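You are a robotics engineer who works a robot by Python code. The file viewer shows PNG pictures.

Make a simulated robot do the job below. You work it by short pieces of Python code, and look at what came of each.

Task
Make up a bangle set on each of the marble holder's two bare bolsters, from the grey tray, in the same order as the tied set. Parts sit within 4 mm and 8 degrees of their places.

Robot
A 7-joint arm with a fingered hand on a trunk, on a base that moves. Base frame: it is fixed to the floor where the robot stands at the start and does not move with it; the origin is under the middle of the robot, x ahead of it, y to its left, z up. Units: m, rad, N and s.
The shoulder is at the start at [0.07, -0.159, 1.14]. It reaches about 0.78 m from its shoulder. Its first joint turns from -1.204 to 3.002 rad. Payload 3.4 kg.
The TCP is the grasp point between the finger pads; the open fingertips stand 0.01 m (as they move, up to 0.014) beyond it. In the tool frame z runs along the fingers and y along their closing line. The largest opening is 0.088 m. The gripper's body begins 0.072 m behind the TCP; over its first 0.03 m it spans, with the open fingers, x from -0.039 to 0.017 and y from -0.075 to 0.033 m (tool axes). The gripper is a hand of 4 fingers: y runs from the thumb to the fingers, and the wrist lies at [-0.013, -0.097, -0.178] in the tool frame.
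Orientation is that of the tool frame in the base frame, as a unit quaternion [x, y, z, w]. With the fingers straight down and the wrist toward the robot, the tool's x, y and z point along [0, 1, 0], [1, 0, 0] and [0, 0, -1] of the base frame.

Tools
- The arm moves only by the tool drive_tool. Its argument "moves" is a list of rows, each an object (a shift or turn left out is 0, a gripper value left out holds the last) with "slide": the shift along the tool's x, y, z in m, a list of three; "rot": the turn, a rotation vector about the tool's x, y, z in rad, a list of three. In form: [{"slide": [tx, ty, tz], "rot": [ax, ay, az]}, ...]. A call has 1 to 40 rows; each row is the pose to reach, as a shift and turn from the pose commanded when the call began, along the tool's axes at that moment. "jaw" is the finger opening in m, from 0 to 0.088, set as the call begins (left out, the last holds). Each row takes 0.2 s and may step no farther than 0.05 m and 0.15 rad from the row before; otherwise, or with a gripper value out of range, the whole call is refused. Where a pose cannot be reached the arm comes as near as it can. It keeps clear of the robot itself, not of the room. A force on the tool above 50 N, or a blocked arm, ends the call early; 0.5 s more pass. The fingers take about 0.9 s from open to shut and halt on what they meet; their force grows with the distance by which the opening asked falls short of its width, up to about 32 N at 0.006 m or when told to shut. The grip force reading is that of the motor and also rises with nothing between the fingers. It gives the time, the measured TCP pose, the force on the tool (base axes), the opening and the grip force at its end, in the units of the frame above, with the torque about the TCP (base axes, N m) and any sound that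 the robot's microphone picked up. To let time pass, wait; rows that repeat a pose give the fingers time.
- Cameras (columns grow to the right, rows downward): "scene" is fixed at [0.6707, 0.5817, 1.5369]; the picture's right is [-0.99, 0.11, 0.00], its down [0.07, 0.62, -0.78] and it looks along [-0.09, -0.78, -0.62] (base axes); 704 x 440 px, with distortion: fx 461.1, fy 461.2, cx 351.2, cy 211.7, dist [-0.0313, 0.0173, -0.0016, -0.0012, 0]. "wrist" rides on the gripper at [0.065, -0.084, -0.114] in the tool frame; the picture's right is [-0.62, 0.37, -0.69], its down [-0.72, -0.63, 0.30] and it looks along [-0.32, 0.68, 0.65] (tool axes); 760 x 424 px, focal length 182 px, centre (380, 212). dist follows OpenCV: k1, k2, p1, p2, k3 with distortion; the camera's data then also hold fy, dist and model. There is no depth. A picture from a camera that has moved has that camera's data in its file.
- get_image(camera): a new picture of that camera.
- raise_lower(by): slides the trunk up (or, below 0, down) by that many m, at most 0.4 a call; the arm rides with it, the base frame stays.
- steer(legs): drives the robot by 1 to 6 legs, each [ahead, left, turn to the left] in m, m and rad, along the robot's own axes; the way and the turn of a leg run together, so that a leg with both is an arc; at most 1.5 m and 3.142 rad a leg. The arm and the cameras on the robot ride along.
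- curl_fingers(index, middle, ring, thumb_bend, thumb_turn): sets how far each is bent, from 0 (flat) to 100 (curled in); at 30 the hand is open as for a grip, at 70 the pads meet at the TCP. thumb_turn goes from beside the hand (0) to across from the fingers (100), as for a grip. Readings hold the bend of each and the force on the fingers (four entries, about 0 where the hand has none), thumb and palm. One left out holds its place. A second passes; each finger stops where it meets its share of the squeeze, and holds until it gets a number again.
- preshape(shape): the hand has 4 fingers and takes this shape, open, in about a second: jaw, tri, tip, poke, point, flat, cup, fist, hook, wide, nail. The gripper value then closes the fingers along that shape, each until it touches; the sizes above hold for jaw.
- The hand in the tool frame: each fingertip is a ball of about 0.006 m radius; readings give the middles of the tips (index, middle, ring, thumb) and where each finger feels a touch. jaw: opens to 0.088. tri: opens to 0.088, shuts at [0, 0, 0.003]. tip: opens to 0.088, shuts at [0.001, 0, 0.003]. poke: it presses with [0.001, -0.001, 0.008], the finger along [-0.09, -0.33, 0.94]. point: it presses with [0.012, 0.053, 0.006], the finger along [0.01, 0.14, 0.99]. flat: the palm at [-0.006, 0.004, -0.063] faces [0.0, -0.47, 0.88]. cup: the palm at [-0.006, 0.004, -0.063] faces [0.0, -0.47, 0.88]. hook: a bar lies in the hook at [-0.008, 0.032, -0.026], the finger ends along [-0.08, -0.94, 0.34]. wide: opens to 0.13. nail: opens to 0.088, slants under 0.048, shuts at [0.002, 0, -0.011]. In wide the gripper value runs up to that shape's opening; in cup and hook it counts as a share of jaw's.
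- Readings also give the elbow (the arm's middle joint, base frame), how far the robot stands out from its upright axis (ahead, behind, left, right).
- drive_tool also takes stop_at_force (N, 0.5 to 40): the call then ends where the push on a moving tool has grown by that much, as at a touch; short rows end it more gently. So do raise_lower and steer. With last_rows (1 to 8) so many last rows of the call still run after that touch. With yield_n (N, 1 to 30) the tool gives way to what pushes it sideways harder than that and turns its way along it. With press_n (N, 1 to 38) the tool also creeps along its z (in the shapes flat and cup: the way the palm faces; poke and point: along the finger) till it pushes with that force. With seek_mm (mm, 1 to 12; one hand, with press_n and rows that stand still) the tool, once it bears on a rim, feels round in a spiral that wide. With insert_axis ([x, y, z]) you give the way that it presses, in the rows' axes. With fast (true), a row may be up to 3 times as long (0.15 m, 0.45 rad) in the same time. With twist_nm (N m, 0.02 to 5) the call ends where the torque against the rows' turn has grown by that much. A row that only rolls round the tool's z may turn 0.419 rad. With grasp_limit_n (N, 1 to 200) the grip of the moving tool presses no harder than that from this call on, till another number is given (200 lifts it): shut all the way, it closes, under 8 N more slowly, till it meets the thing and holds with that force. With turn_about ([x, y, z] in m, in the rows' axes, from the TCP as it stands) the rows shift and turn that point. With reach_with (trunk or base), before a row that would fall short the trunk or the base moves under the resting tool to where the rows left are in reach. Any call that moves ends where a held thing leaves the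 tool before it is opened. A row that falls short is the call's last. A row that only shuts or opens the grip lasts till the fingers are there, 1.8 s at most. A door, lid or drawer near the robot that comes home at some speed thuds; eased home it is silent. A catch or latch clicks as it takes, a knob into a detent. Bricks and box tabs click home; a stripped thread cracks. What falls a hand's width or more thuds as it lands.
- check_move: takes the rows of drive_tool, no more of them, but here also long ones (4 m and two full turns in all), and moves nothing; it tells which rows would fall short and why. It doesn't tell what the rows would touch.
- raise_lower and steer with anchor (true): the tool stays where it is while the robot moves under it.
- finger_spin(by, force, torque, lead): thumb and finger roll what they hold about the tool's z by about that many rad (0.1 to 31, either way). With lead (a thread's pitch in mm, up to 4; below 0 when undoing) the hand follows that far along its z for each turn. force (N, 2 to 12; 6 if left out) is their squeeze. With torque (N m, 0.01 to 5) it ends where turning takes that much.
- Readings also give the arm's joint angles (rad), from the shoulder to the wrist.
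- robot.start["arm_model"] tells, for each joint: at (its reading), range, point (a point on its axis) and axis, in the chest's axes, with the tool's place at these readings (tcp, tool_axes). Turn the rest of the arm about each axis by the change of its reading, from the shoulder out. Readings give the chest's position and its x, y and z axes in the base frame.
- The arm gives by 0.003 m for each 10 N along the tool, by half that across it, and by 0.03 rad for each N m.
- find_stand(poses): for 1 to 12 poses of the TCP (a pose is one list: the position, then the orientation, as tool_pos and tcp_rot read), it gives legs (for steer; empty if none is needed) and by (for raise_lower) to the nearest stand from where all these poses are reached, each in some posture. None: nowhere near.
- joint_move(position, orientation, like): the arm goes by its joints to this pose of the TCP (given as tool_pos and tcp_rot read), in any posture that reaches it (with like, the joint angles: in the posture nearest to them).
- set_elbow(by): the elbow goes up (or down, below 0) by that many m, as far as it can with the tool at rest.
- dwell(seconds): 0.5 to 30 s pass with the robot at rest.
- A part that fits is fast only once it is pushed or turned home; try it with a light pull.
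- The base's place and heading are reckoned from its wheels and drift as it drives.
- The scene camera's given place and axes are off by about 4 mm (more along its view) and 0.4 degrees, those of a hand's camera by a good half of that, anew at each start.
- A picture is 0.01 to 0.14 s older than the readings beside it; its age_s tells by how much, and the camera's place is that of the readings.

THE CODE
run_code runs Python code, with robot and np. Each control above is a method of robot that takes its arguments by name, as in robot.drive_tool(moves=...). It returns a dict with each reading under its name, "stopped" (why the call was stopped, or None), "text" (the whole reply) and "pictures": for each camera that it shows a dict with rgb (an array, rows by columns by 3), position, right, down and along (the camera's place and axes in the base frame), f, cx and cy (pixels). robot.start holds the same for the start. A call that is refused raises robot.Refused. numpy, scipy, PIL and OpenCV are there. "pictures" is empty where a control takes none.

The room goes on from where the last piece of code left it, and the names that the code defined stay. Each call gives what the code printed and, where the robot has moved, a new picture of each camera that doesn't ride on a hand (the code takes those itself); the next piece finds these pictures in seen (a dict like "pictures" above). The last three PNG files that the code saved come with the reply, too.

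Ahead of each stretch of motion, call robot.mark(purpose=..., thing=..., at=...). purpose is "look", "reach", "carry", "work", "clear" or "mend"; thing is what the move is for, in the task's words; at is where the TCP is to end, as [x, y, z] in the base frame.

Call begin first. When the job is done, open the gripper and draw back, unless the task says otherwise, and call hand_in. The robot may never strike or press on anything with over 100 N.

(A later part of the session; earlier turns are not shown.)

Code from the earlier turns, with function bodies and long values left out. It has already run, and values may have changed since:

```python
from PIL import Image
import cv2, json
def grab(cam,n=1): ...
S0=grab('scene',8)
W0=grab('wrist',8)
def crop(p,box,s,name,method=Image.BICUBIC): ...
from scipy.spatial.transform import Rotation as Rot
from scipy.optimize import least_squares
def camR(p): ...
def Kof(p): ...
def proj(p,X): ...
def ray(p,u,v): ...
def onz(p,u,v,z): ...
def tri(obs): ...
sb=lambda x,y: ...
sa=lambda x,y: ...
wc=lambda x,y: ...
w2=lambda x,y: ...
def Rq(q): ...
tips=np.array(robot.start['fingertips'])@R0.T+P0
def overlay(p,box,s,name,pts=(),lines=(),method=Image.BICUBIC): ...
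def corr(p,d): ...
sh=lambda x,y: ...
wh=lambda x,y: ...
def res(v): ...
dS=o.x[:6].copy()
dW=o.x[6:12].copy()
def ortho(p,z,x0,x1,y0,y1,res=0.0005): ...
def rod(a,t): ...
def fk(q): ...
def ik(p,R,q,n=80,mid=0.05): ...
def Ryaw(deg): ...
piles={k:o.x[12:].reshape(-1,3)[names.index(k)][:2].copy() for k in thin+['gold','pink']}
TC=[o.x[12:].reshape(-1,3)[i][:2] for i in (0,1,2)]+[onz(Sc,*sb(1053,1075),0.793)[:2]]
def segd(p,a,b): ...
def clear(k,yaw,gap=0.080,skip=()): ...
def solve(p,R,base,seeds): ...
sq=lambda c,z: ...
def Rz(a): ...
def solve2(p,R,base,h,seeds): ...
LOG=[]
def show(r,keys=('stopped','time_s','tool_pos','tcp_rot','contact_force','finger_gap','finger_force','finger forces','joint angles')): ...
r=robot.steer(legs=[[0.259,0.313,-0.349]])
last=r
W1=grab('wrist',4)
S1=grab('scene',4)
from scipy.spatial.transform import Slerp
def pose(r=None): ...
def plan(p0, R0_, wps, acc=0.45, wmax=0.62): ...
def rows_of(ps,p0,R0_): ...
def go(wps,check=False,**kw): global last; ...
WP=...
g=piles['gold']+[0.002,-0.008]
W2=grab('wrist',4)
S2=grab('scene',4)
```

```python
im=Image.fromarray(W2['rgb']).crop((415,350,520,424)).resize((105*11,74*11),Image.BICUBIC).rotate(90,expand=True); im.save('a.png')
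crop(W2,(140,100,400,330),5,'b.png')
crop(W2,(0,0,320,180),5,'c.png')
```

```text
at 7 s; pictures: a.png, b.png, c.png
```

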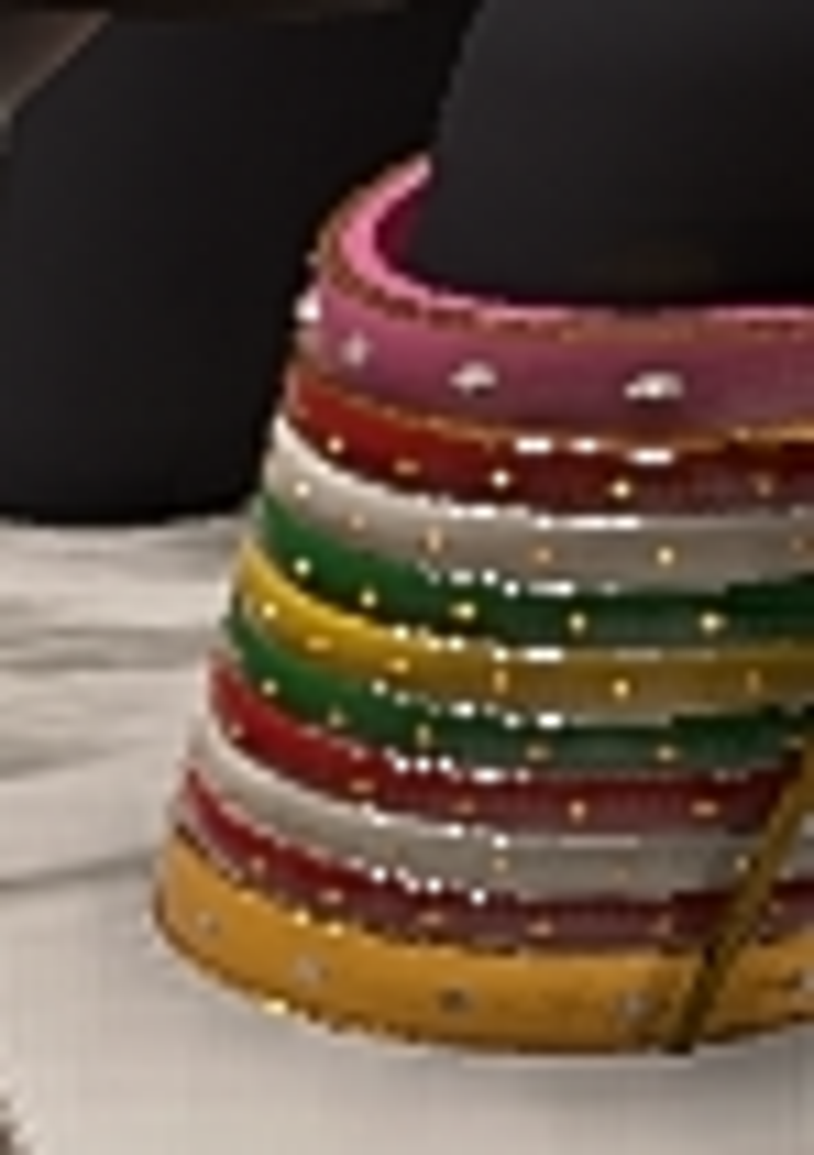

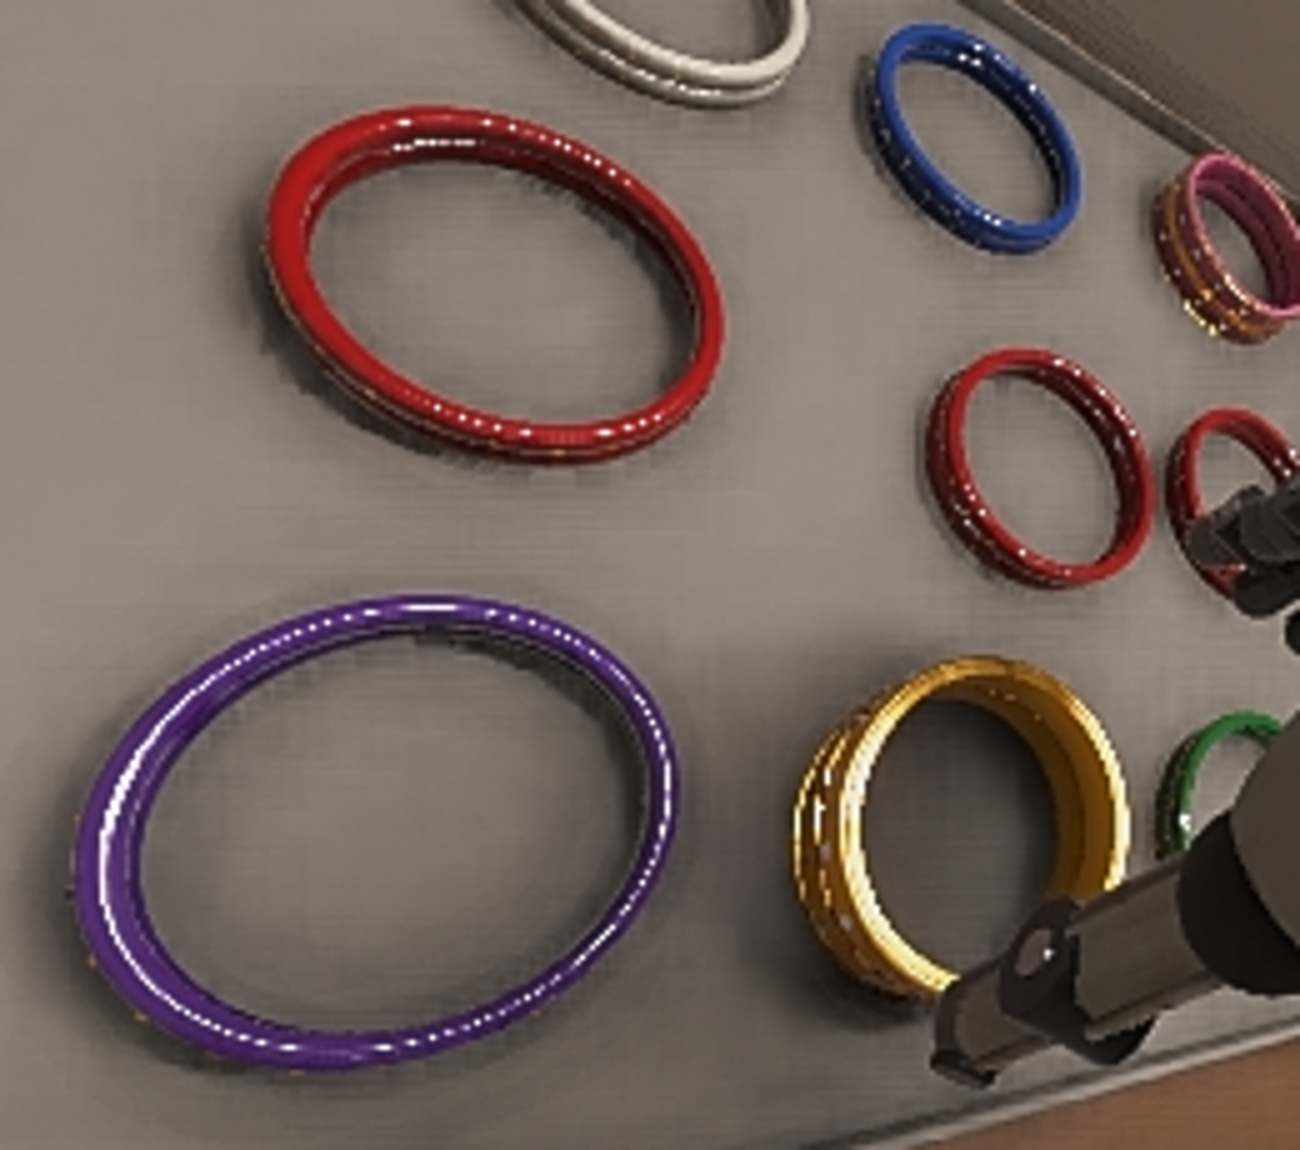

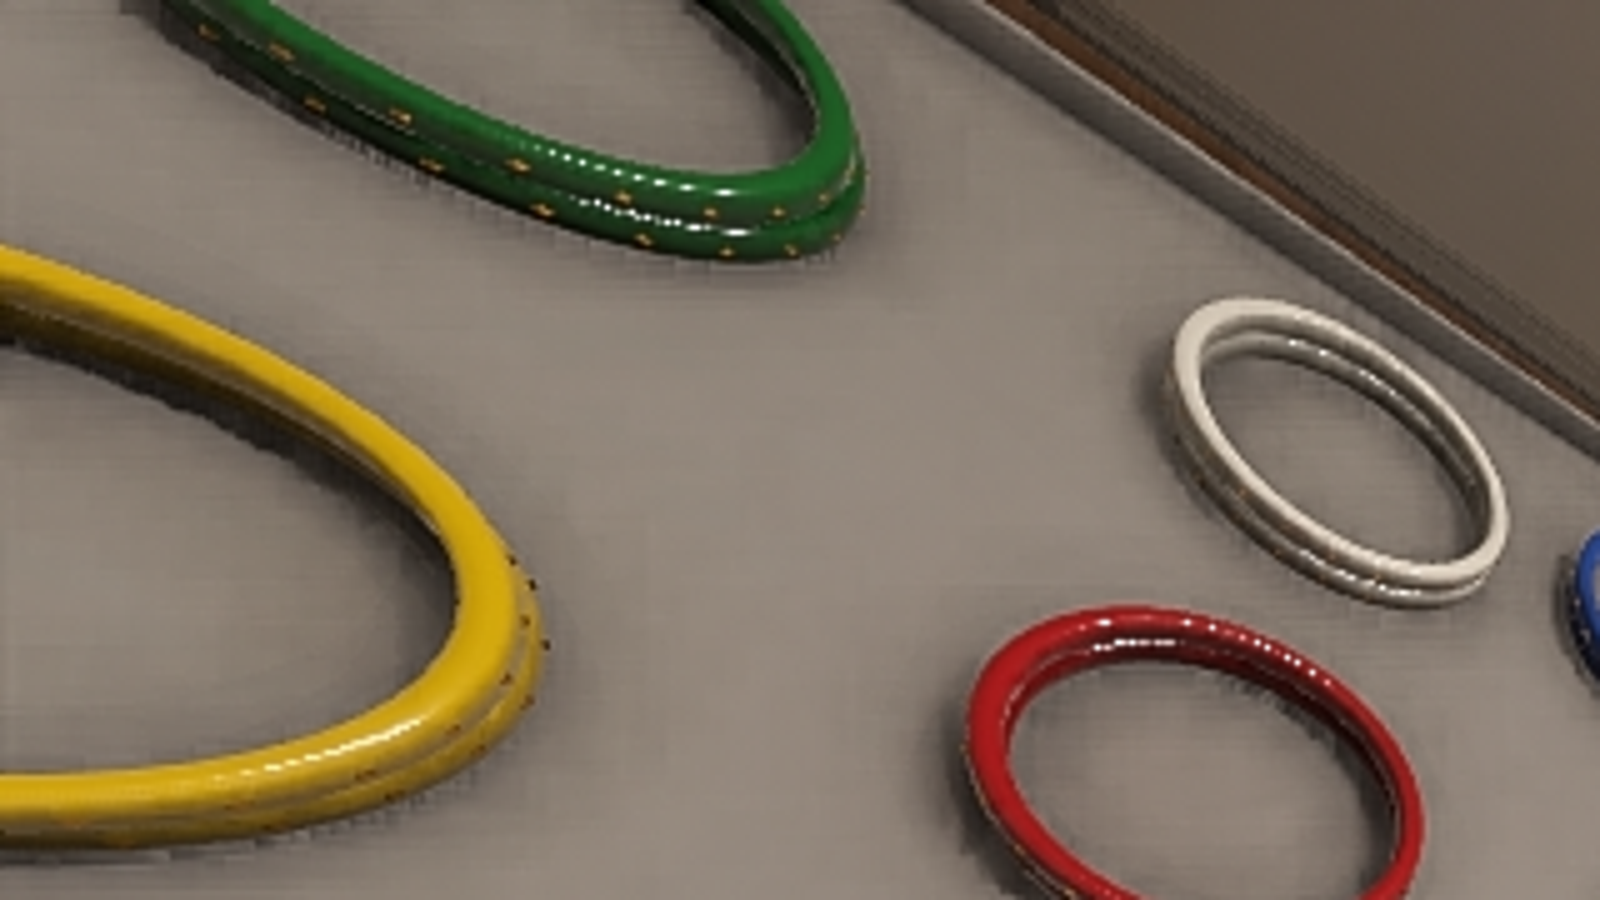

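```python
HANDPOLY=np.array([[318,312],[324,292],[340,278],[372,262],[383,246],[396,232],[374,218],[373,198],[402,185],[432,175],[470,180],[560,215],[760,205],[760,424],[520,424],[505,350],[465,280],[420,300],[375,318],[335,324]])
HM=np.zeros((424,760),np.uint8); cv2.fillPoly(HM,[HANDPOLY],1)
def rays(p,uv):
    d=np.array(p['dist'],float) if 'dist' in p else np.zeros(5)
    n=cv2.undistortPoints(np.array(uv,float).reshape(-1,1,2),Kof(p),d)[:,0]
    r=np.c_[n,np.ones(len(n))]; return r/np.linalg.norm(r,axis=1)[:,None]   # camera axes
def feat(p,col):
    a=p['rgb'].astype(np.float32); R,G,B=a[...,0],a[...,1],a[...,2]; s=R+G+B+30
    if col=='red': return (R-G)/s-0.17
    if col=='green': return (G-R)/s-0.035
    if col=='blue': return (B-R)/s-0.05
    if col=='purple': return (B-G)/s-0.045
    if col=='yellow': return (R+G-2*B)/s-0.36
    if col=='gold': return (R-B)/s-0.2
    if col=='pink': return (R-G)/s-0.09
    if col=='white': return (G-165)/255
def contour(p,col,c3,rad=0.046,mask=None,step=1.0):
    th=np.linspace(0,2*np.pi,40); C=np.vstack([np.c_[c3[0]+rad*np.cos(th),c3[1]+rad*np.sin(th),np.full(40,c3[2]+dz)] for dz in(-.008,.012)])
    if (((C-p['position'])@p['along'])<0.02).any(): return np.zeros((0,2))
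    uv=proj(p,C); H,W=p['rgb'].shape[:2]
    x0,y0=np.maximum(uv.min(0).astype(int)-2,0); x1,y1=np.minimum(uv.max(0).astype(int)+3,[W,H])
    if x1-x0<6 or y1-y0<6: return np.zeros((0,2))
    f=cv2.resize(feat(p,col)[y0:y1,x0:x1],None,fx=4,fy=4,interpolation=cv2.INTER_LINEAR)
    m=(f>0).astype(np.uint8); cs,_=cv2.findContours(m,cv2.RETR_LIST,cv2.CHAIN_APPROX_NONE)
    cs=[c[::int(4*step),0] for c in cs if len(c)>70]
    if not cs: return np.zeros((0,2))
    q=(np.vstack(cs)+.5)/4-.5+[x0,y0]
    ok=(q[:,0]>x0+1)&(q[:,0]<x1-2)&(q[:,1]>y0+1)&(q[:,1]<y1-2); q=q[ok]
    if mask is not None: q=q[mask[q[:,1].round().astype(int),q[:,0].round().astype(int)]==0]
    return q
TH=np.linspace(0,2*np.pi,90,endpoint=False); CS=np.c_[np.cos(TH),np.sin(TH),0*TH]
def raycirc(o_,D,c,Rr,Rm=None):
    # least distance of rays from a circle, and the range there
    Q=(CS if Rm is None else CS@Rm.T)*Rr+(np.array(c)-o_); t=D@Q.T; d2=(Q*Q).sum(1)[None]-t*t
    i=d2.argmin(1); n=np.arange(len(D)); a,b,cc=d2[n,i-1],d2[n,i],d2[n,(i+1)%90]
    m=b-(a-cc)**2/(8*np.maximum(a-2*b+cc,1e-12)); return np.sqrt(np.maximum(m,0)),t[n,i]
def stackres(p,Dc,xy,zs,Rr,r):
    D=Dc@camR(p); out=[raycirc(p['position'],D,[xy[0],xy[1],z],Rr) for z in zs]
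    return np.min([(d-r)/t for d,t in out],0)*p['f']/Dc[:,2]
def drift(p,d):
    q=dict(p); R=Rz(np.degrees(d[2])); c=np.array([0.7,-0.1,0])
    q['position']=R@(p['position']-c)+c+[d[0],d[1],0]
    for k in('right','down','along'): q[k]=R@p[k]
    return q
colof=lambda k:k.rstrip('123')
thinp=['green1','red1','red2','blue','purple','red3','green2','yellow']
views={'S0':S0,'W0':W0,'W1':W1,'W2':W2}
def cam(n,v):
    p=views[n]
    if n[0]=='S': return drift(corr(p,v[:6]),v[12:15])
    if n=='W0': return drift(corr(p,v[6:12]),v[12:15])
    return corr(p,v[6:12])
v0=np.r_[dS,dW,0.004,-0.007,0, 0.7835,0.0315,0.0023,0.0047, 0,0, np.array([piles[k]+[.004,-.007] for k in thinp]).ravel()]
def getobs(v,gate):
    obs=[]
    for n in views:
        p=cam(n,v)
        for i,k in enumerate(thinp):
            xy=v[21+2*i:23+2*i]; q=contour(p,colof(k),[*xy,0.788],mask=HM if n[0]=='W' else None,step=2)
            if len(q)<10: continue
            Dc=rays(p,q); e=stackres(p,Dc,xy,[v[15]+v[18]/2,v[15]+1.5*v[18]],v[16],v[17]); ok=np.abs(e)<gate
            if ok.sum()>10: obs.append((n,i,Dc[ok][::max(1,ok.sum()//70)]))
    return obs
def res2(v,obs):
    C={n:cam(n,v) for n in views}; r=[]
    for n,i,Dc in obs:
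        r.append((stackres(C[n],Dc,v[21+2*i:23+2*i],[v[15]+v[18]/2,v[15]+1.5*v[18]],v[16],v[17])-v[19+(n[0]=='W')])/0.8)
    s=corr(S0,v[:6]); w=corr(W0,v[6:12])
    r+=[(proj(s,tips[0])[0]-sh(222,662))/.8,(proj(s,tips[3])[0]-sh(776,622))/.8,(proj(w,tips[1])[0]-wh(578,324))/.6,(proj(w,tips[2])[0]-wh(651,382))/.6,(proj(w,tips[0])[0]-wh(520,253))/.6]
    r+=[v[:3]/[.004,.004,.006],v[3:6]/.007,v[6:9]/.0023,v[9:12]/.004,v[19:21]/.5]
    return np.concatenate(r)
import time; t0=time.time()
v=v0.copy()
for gate in (8,3,1.8):
    obs=getobs(v,gate); o2=least_squares(res2,v,args=(obs,),loss='soft_l1',x_scale=np.r_[np.full(19,.001),.3,.3,np.full(16,.001)],max_nfev=12); v=o2.x
    print(gate,len(obs),o2.cost,len(o2.fun),time.time()-t0)
print('S',v[:6],'W',v[6:12],'drift',v[12:15],'floor,R,r,h',v[15:19],'bias',v[19:21])
for i,k in enumerate(thinp): print(k,v[21+2*i:23+2*i])
cov=np.linalg.inv(o2.jac.T@o2.jac); print(np.sqrt(np.diag(cov))[:21])
for n in views:
    e=np.concatenate([stackres(cam(n,v),Dc,v[21+2*i:23+2*i],[v[15]+v[18]/2,v[15]+1.5*v[18]],v[16],v[17]) for m,i,Dc in obs if m==n]); print(n,e.mean(),e.std())
```

```text
8 31 782.2158808887261 2523 5.5651161670684814
3 31 380.19047145756883 2437 11.091820240020752
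1.8 31 270.60179834122073 2449 14.882802486419678
S [ 0.0114 -0.0002  0.0023 -0.0042  0.     -0.0033] W [ 0.0011  0.0011  0.0051  0.0036  0.0002 -0.0036] drift [-0.0005 -0.0064 -0.0072] floor,R,r,h [0.7819 0.0309 0.0014 0.0099] bias [-0.2018  0.0017]
green1 [ 0.6472 -0.2009]
red1 [ 0.7444 -0.2373]
red2 [ 0.7556 -0.159 ]
blue [ 0.8572 -0.1632]
purple [ 0.6962 -0.027 ]
red3 [ 0.7875 -0.0475]
green2 [0.9012 0.0251]
yellow [0.7966 0.0569]
[0.0029 0.0022 0.0026 0.002  0.0028 0.0018 0.0005 0.0005 0.0014 0.0013 0.0008 0.0012 0.0003 0.0005 0.0016 0.0008 0.0001 0.0001 0.0001 0.0474 0.0411]
S0 -0.18793841906301043 0.33550121633677316
W0 -0.047578720952770326 0.27482017592549657
W1 0.03498068733870892 0.3363555143336569
W2 0.024057578551826032 0.6093045947961643
at 7 s; pictures: none, as the robot has not moved
```

```python
def zs_of(floor,r,h,n=2,m=6): return np.linspace(floor+r,floor+n*h-r,m)
def getobs(v,gate):
    obs=[]
    for n in views:
        p=cam(n,v)
        for i,k in enumerate(thinp):
            xy=v[21+2*i:23+2*i]; q=contour(p,colof(k),[*xy,0.788],mask=HM if n[0]=='W' else None,step=2)
            if len(q)<10: continue
            Dc=rays(p,q); e=stackres(p,Dc,xy,zs_of(v[15],v[17],v[18],m=5),v[16],v[17]); ok=np.abs(e)<gate
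            if ok.sum()>10: obs.append((n,i,Dc[ok][::max(1,ok.sum()//70)]))
    return obs
def res2(v,obs):
    C={n:cam(n,v) for n in views}; r=[]
    for n,i,Dc in obs:
        r.append((stackres(C[n],Dc,v[21+2*i:23+2*i],zs_of(v[15],v[17],v[18],m=5),v[16],v[17])-v[19+(n[0]=='W')])/0.8)
    s=corr(S0,v[:6]); w=corr(W0,v[6:12])
    r+=[(proj(s,tips[0])[0]-sh(222,662))/.8,(proj(s,tips[3])[0]-sh(776,622))/.8,(proj(w,tips[1])[0]-wh(578,324))/.6,(proj(w,tips[2])[0]-wh(651,382))/.6,(proj(w,tips[0])[0]-wh(520,253))/.6]
    r+=[v[:3]/[.004,.004,.006],v[3:6]/.007,v[6:9]/.0023,v[9:12]/.004,v[19:21]/.5]
    return np.concatenate(r)
v[15:19]=[0.785,0.0309,0.002,0.0055]
for gate in (2.5,1.5):
    obs=getobs(v,gate); o2=least_squares(res2,v,args=(obs,),loss='soft_l1',x_scale=np.r_[np.full(19,.001),.3,.3,np.full(16,.001)],max_nfev=10); v=o2.x
    print(gate,len(obs),o2.cost,len(o2.fun))
print('S',v[:6],'W',v[6:12],'drift',v[12:15],'floor,R,r,h',v[15:19],'bias',v[19:21])
for i,k in enumerate(thinp): print(k,v[21+2*i:23+2*i])
for n in views:
    e=np.concatenate([stackres(cam(n,v),Dc,v[21+2*i:23+2*i],zs_of(v[15],v[17],v[18],m=5),v[16],v[17]) for m,i,Dc in obs if m==n]); print(n,e.mean(),e.std())
def circ(xy,z,Rr): th=np.linspace(0,2*np.pi,100); return np.c_[xy[0]+Rr*np.cos(th),xy[1]+Rr*np.sin(th),np.full(100,z)]
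ls=[circ(v[21+2*i:23+2*i],v[15]+2*v[18],v[16]) for i in range(8)]
overlay(cam('W2',v),(140,100,400,330),5,'a.png',lines=ls)
overlay(cam('W2',v),(0,0,320,180),5,'b.png',lines=ls)
```

```text
2.5 31 270.54654611329244 2439
1.5 31 200.92141722509157 2426
S [ 0.0074  0.0002  0.0009 -0.0043  0.0033 -0.005 ] W [ 0.001   0.0008  0.004   0.0021  0.0004 -0.0024] drift [-0.001  -0.0062 -0.0073] floor,R,r,h [0.7847 0.031  0.0007 0.0069] bias [-0.0322  0.0572]
green1 [ 0.647  -0.2004]
red1 [ 0.7444 -0.2379]
red2 [ 0.7557 -0.1586]
blue [ 0.8571 -0.1626]
purple [ 0.6966 -0.0262]
red3 [ 0.788  -0.0472]
green2 [0.902  0.0256]
yellow [0.7972 0.0576]
S0 -0.020915445197749002 0.25450915543098124
W0 0.007846147679705389 0.1947156972925489
W1 0.0920719996916261 0.30641002649192894
W2 0.1216689771124484 0.5460475210512944
at 7 s; pictures: a.png, b.png
```

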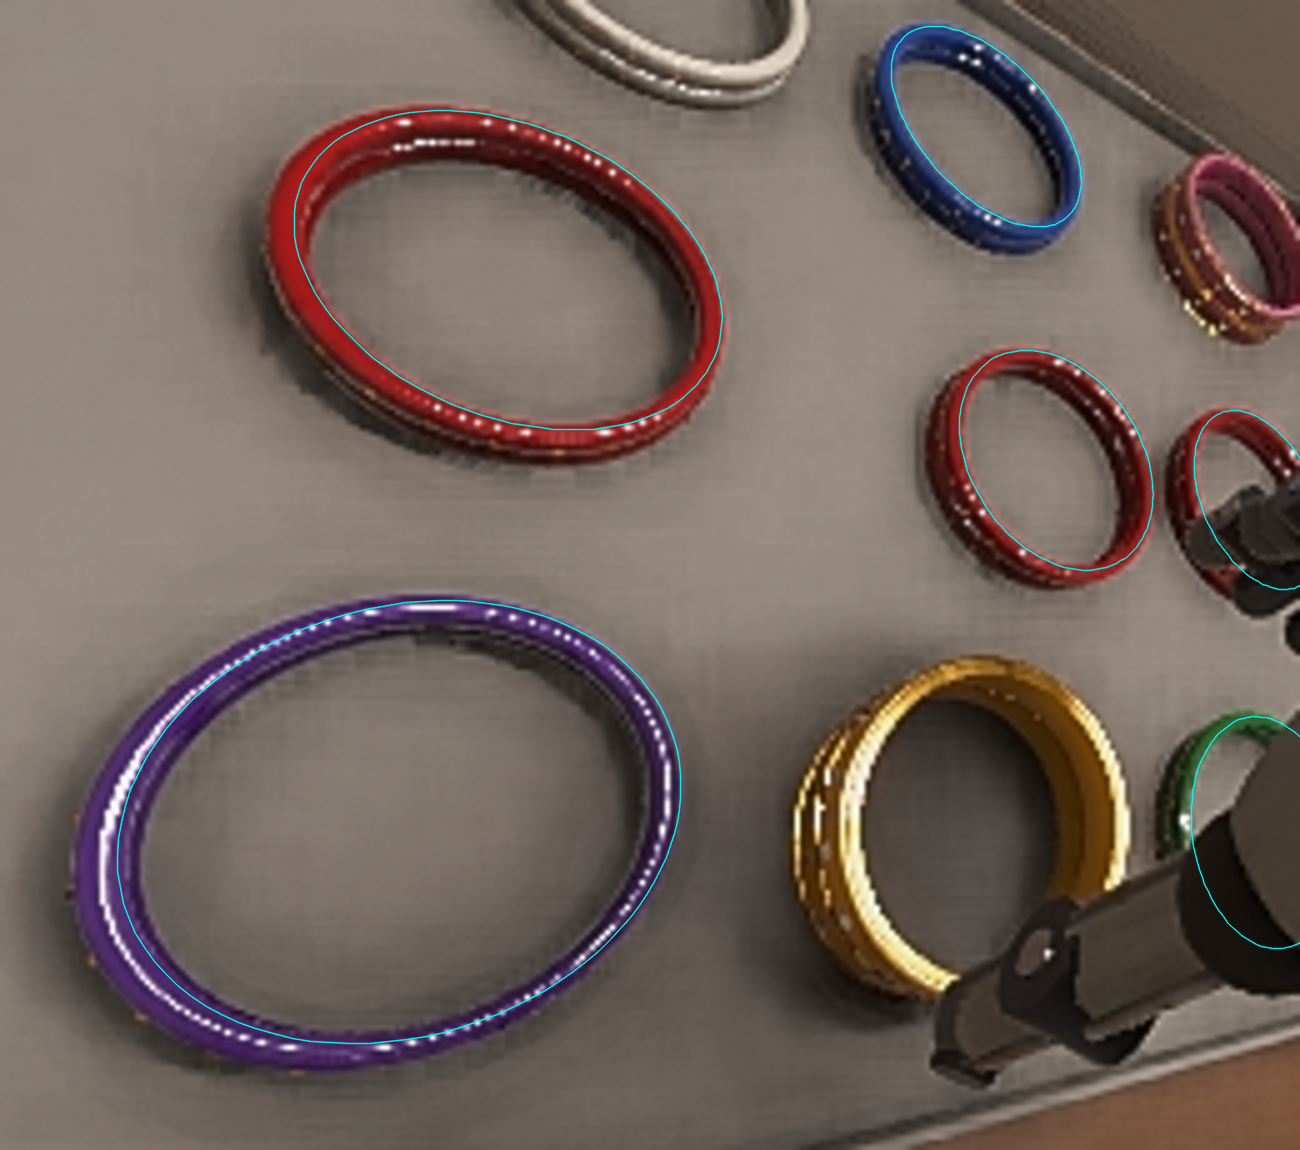

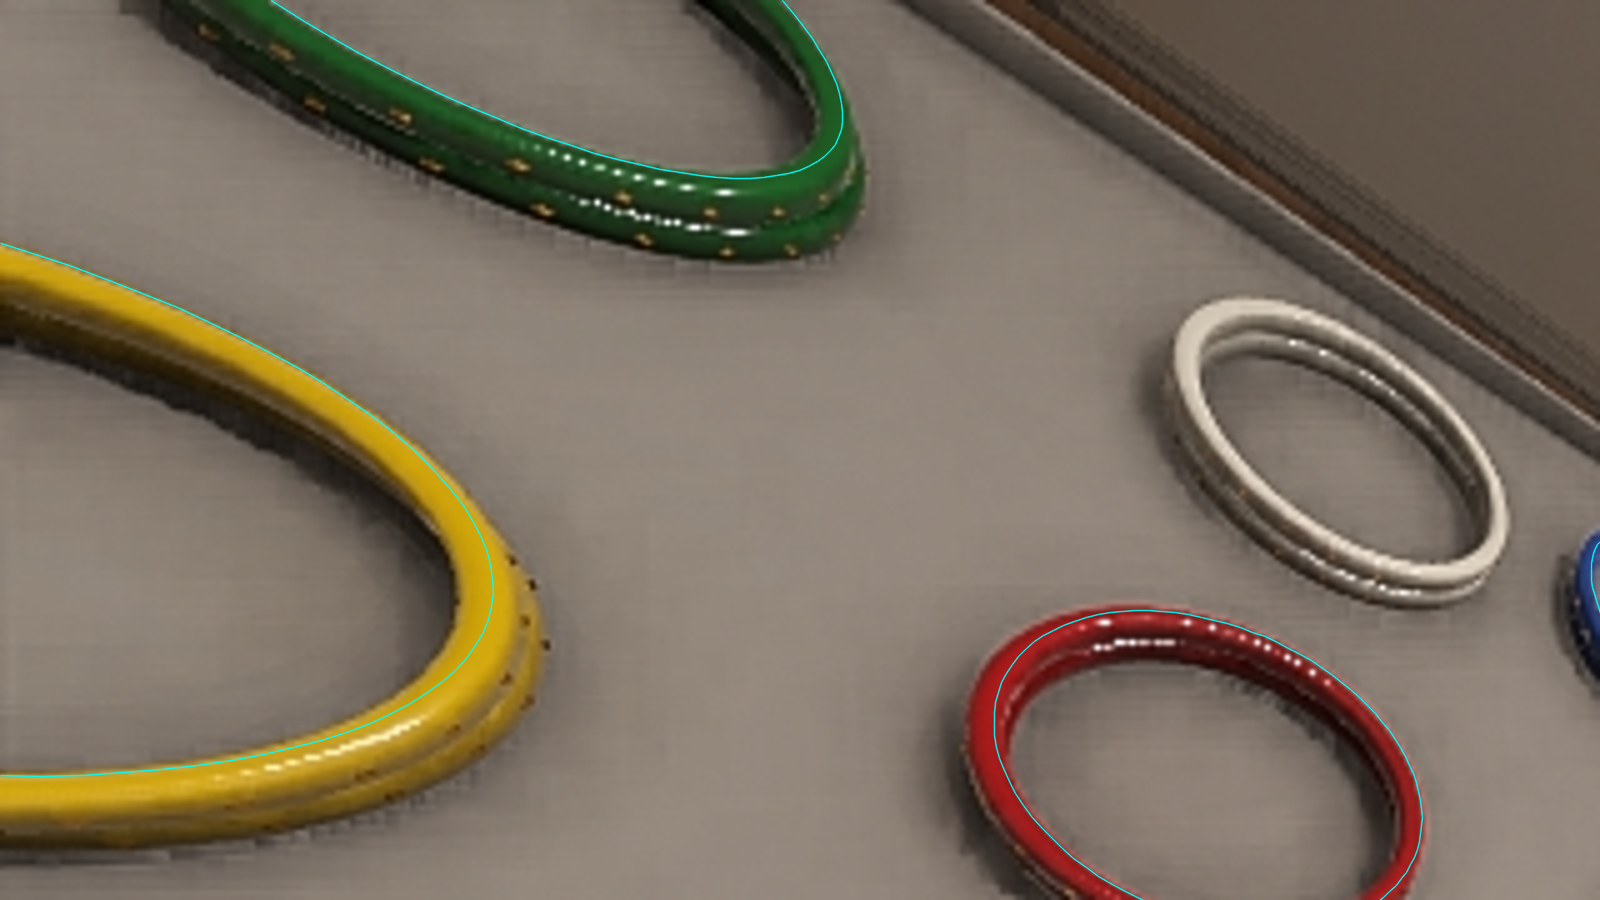

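```python
def drawpts(p,box,s,name,q):
    im=Image.fromarray(p['rgb']).crop(box); im=np.array(im.resize((im.width*s,im.height*s),Image.BICUBIC))
    for x in (q+.5-np.array(box[:2]))*s: cv2.circle(im,(int(x[0]),int(x[1])),1,(0,255,255),-1)
    Image.fromarray(im).save(name)
for n,box,s,nm in [('W2',(0,0,400,330),4,'a.png'),('W1',(80,0,320,200),6,'b.png'),('S0',(160,225,345,385),7,'c.png')]:
    p=cam(n,v); q=np.vstack([contour(p,colof(k),[*v[21+2*i:23+2*i],0.788],mask=HM if n[0]=='W' else None) for i,k in enumerate(thinp)])
    drawpts(p,box,s,nm,q)
```

```text
at 7 s; pictures: a.png, b.png, c.png
```

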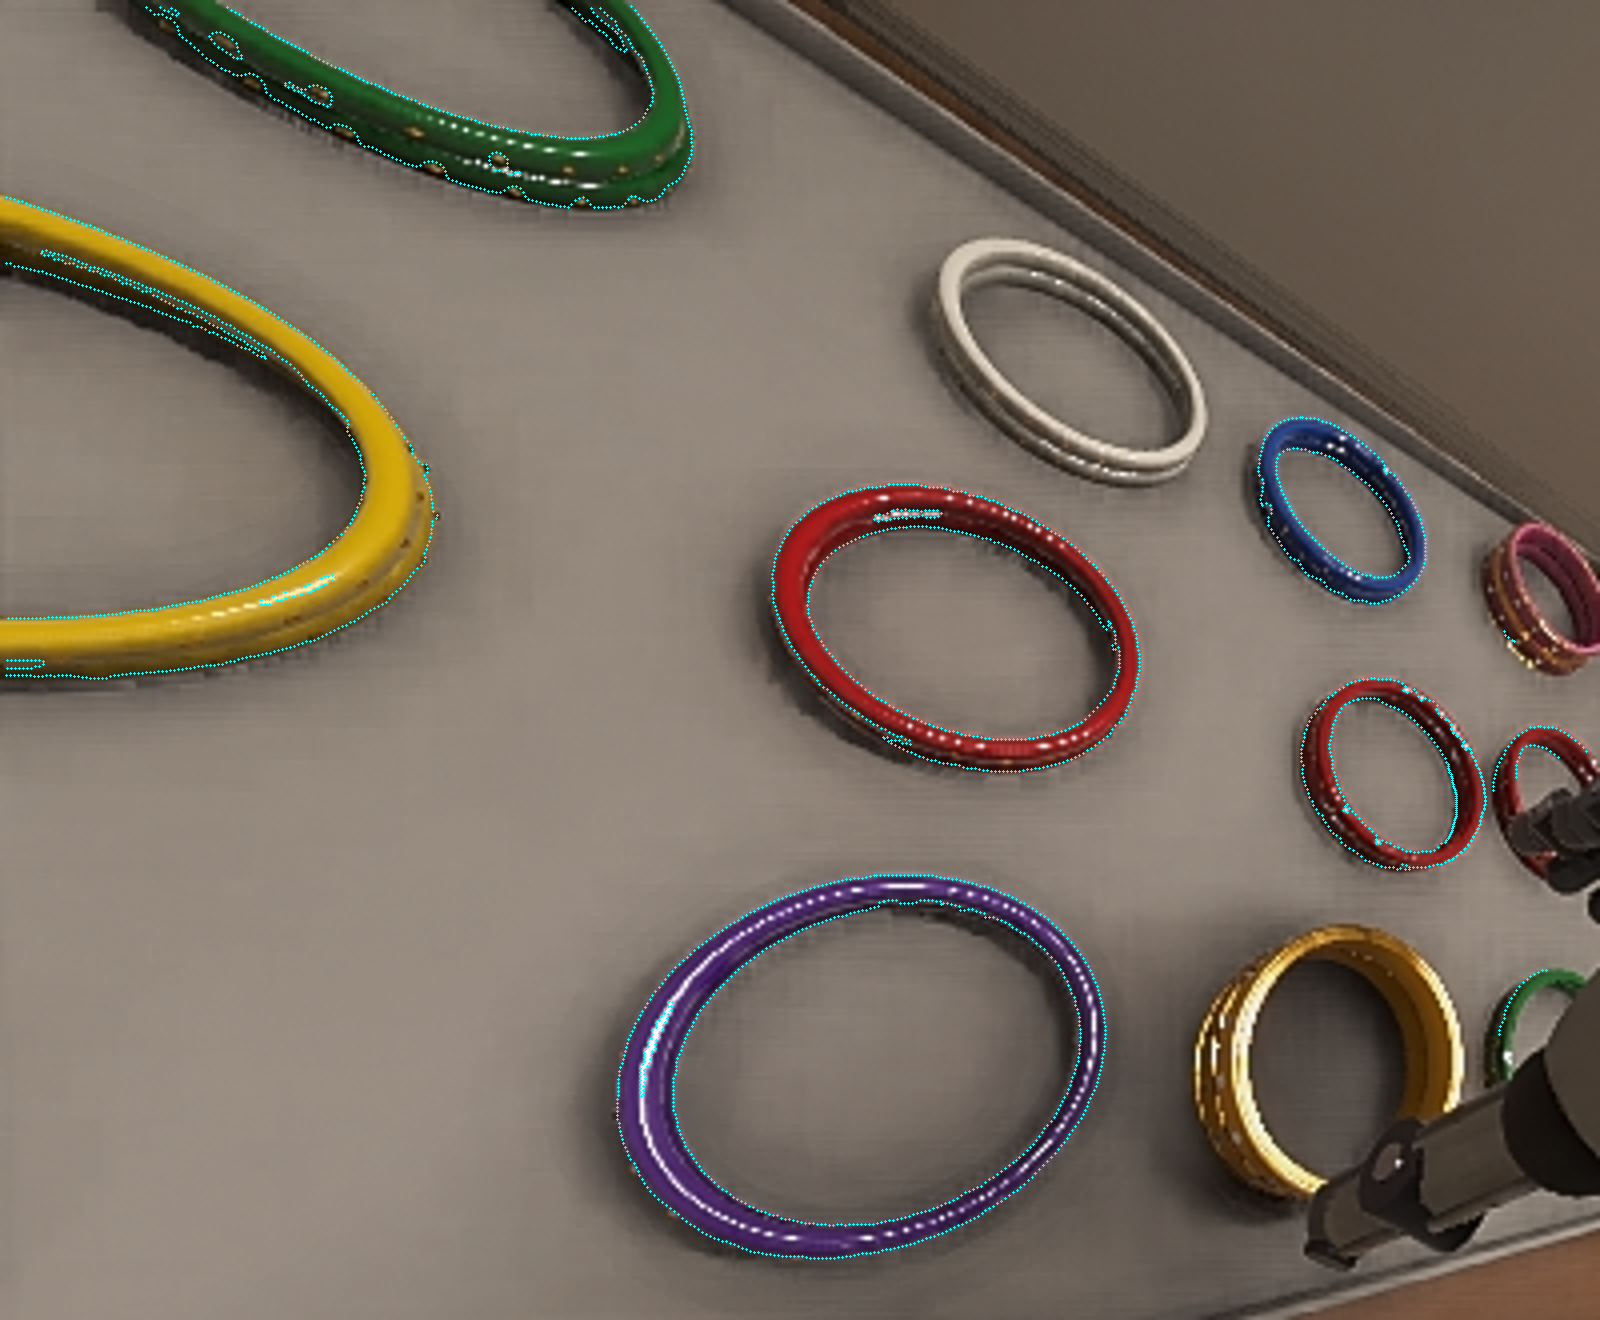

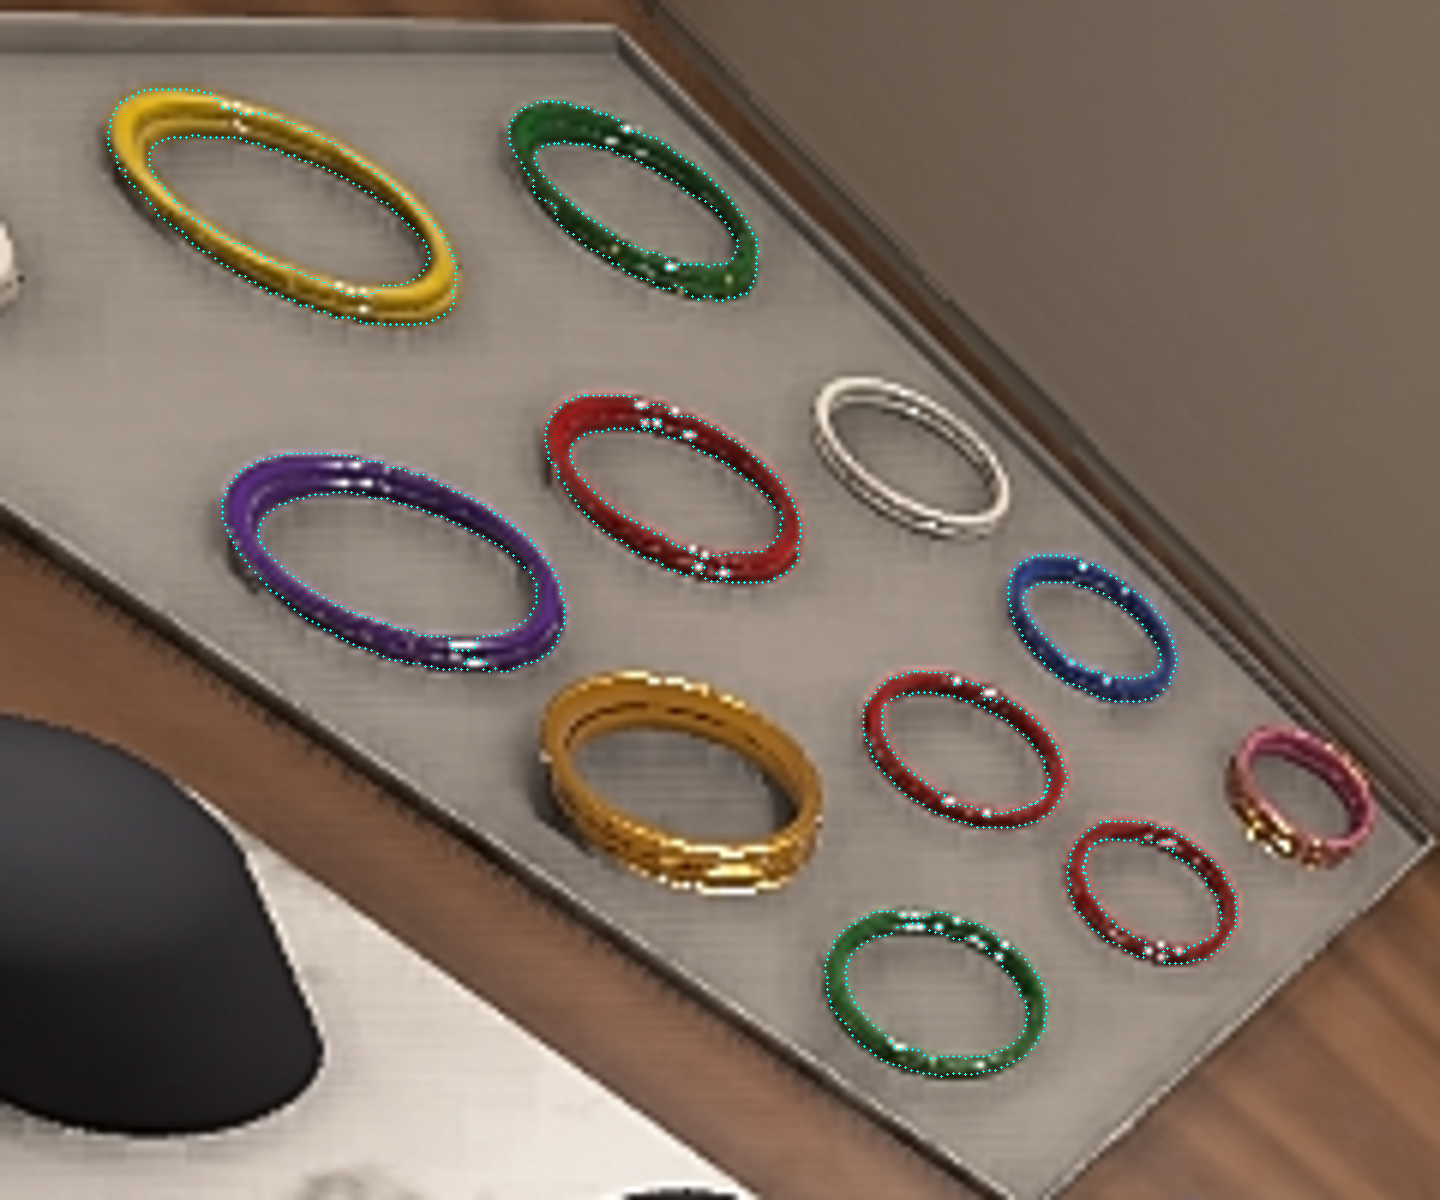

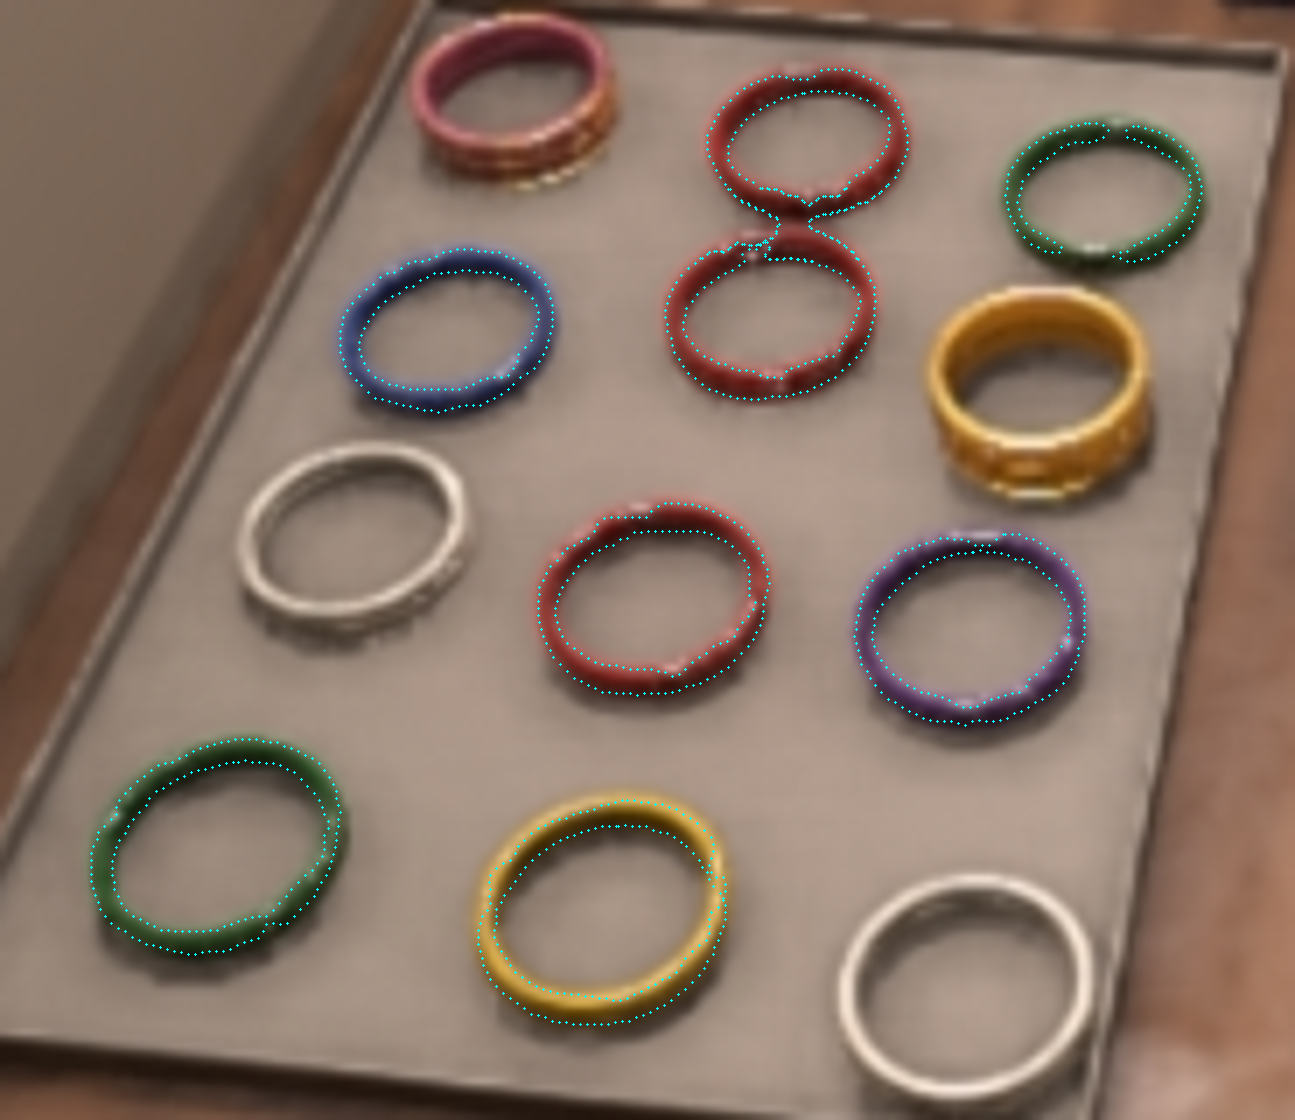

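```python
from scipy.ndimage import map_coordinates, gaussian_filter
def oriented(p,col,q,dl=3.0):
    f=gaussian_filter(np.clip(feat(p,col),-.08,.08),1.0); gy,gx=np.gradient(f)
    g=np.c_[map_coordinates(gx,q[:,::-1].T,order=1),map_coordinates(gy,q[:,::-1].T,order=1)]; n=-g/(np.linalg.norm(g,axis=1)[:,None]+1e-9)
    ok=np.ones(len(q),bool)
    for s in (2.5,4): ok&=map_coordinates(feat(p,col),(q+s*n)[:,::-1].T,order=1,mode='nearest')<0
    q,n=q[ok],n[ok]
    return lift(p,q,n,dl)
def lift(p,q,n,dl=3.0):
    if len(q)==0: return np.zeros((0,5))
    D=rays(p,q); t=rays(p,q+np.c_[-n[:,1],n[:,0]]*.5)-D; N=np.cross(D,t); N/=np.linalg.norm(N,axis=1)[:,None]
    s=((rays(p,q+n)-D)*N).sum(1); N*=np.sign(s)[:,None]; s=np.abs(s)
    D2=D+N*(dl*s)[:,None]; D2/=np.linalg.norm(D2,axis=1)[:,None]
    return np.c_[D2,s,np.full(len(s),dl)]
def sres(p,O,cs,Rr,r,Rm=None):
    D=O[:,:3]@camR(p); out=[raycirc(p['position'],D,c,Rr,Rm) for c in cs]
    return np.min([(d-r)/t for d,t in out],0)/O[:,3]-O[:,4]
def cs_of(xy,floor,r,h,n=2): return [[xy[0],xy[1],z] for z in (floor+r,floor+n*h-r)]
def getobs(v,gate):
    obs=[]
    for n in views:
        p=cam(n,v)
        for i,k in enumerate(thinp):
            xy=v[21+2*i:23+2*i]; q=contour(p,colof(k),[*xy,0.788],mask=HM if n[0]=='W' else None,step=1.5)
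            if len(q)<10: continue
            O=oriented(p,colof(k),q,2.0); e=sres(p,O,cs_of(xy,v[15],v[17],v[18]),v[16],v[17]); ok=np.abs(e)<gate
            if ok.sum()>10: obs.append((n,i,O[ok][::max(1,ok.sum()//90)]))
    return obs
def res2(v,obs):
    C={n:cam(n,v) for n in views}; r=[]
    for n,i,O in obs:
        r.append((sres(C[n],O,cs_of(v[21+2*i:23+2*i],v[15],v[17],v[18]),v[16],v[17])-v[19+(n[0]=='W')])/0.8)
    s=corr(S0,v[:6]); w=corr(W0,v[6:12])
    r+=[(proj(s,tips[0])[0]-sh(222,662))/.8,(proj(s,tips[3])[0]-sh(776,622))/.8,(proj(w,tips[1])[0]-wh(578,324))/.6,(proj(w,tips[2])[0]-wh(651,382))/.6,(proj(w,tips[0])[0]-wh(520,253))/.6]
    r+=[v[:3]/[.004,.004,.006],v[3:6]/.007,v[6:9]/.0023,v[9:12]/.004,v[19:21]/.5]
    return np.concatenate(r)
v[15:19]=[0.786,0.031,0.002,0.0055]
for gate in (2.5,1.5):
    obs=getobs(v,gate); o2=least_squares(res2,v,args=(obs,),loss='soft_l1',x_scale=np.r_[np.full(19,.001),.3,.3,np.full(16,.001)],max_nfev=10); v=o2.x
    print(gate,len(obs),o2.cost,len(o2.fun))
print('S',v[:6],'W',v[6:12],'drift',v[12:15],'floor,R,r,h',v[15:19],'bias',v[19:21])
for i,k in enumerate(thinp): print(k,v[21+2*i:23+2*i])
for n in views:
    e=np.concatenate([sres(cam(n,v),O,cs_of(v[21+2*i:23+2*i],v[15],v[17],v[18]),v[16],v[17]) for m,i,O in obs if m==n]); print(n,e.mean(),e.std())
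ls=[circ(v[21+2*i:23+2*i],v[15]+1.5*v[18],v[16]+v[17]) for i in range(8)]+[circ(v[21+2*i:23+2*i],v[15]+.5*v[18],v[16]+v[17]) for i in range(8)]
overlay(cam('W2',v),(0,0,320,200),5,'b.png',lines=ls)
```

```text
2.5 31 591.414732471877 3185
1.5 31 404.34561159135126 3102
S [ 0.0148 -0.0004  0.0011 -0.0042 -0.003  -0.0045] W [ 0.001   0.0015  0.0042  0.0063  0.0003 -0.0031] drift [-0.0004 -0.0068 -0.0087] floor,R,r,h [0.7875 0.0308 0.0023 0.0056] bias [-0.4753 -0.1328]
green1 [ 0.6471 -0.1999]
red1 [ 0.7439 -0.2374]
red2 [ 0.7551 -0.1575]
blue [ 0.8569 -0.1622]
purple [ 0.6958 -0.0255]
red3 [ 0.7871 -0.0464]
green2 [0.9006 0.0262]
yellow [0.7956 0.0579]
S0 -0.48451490727044183 0.4230817276692587
W0 -0.1987839972904029 0.3849169658659014
W1 -0.09392491774829324 0.42068383635288187
W2 -0.1735855030968073 0.5310879415544607
at 7 s; pictures: b.png
```

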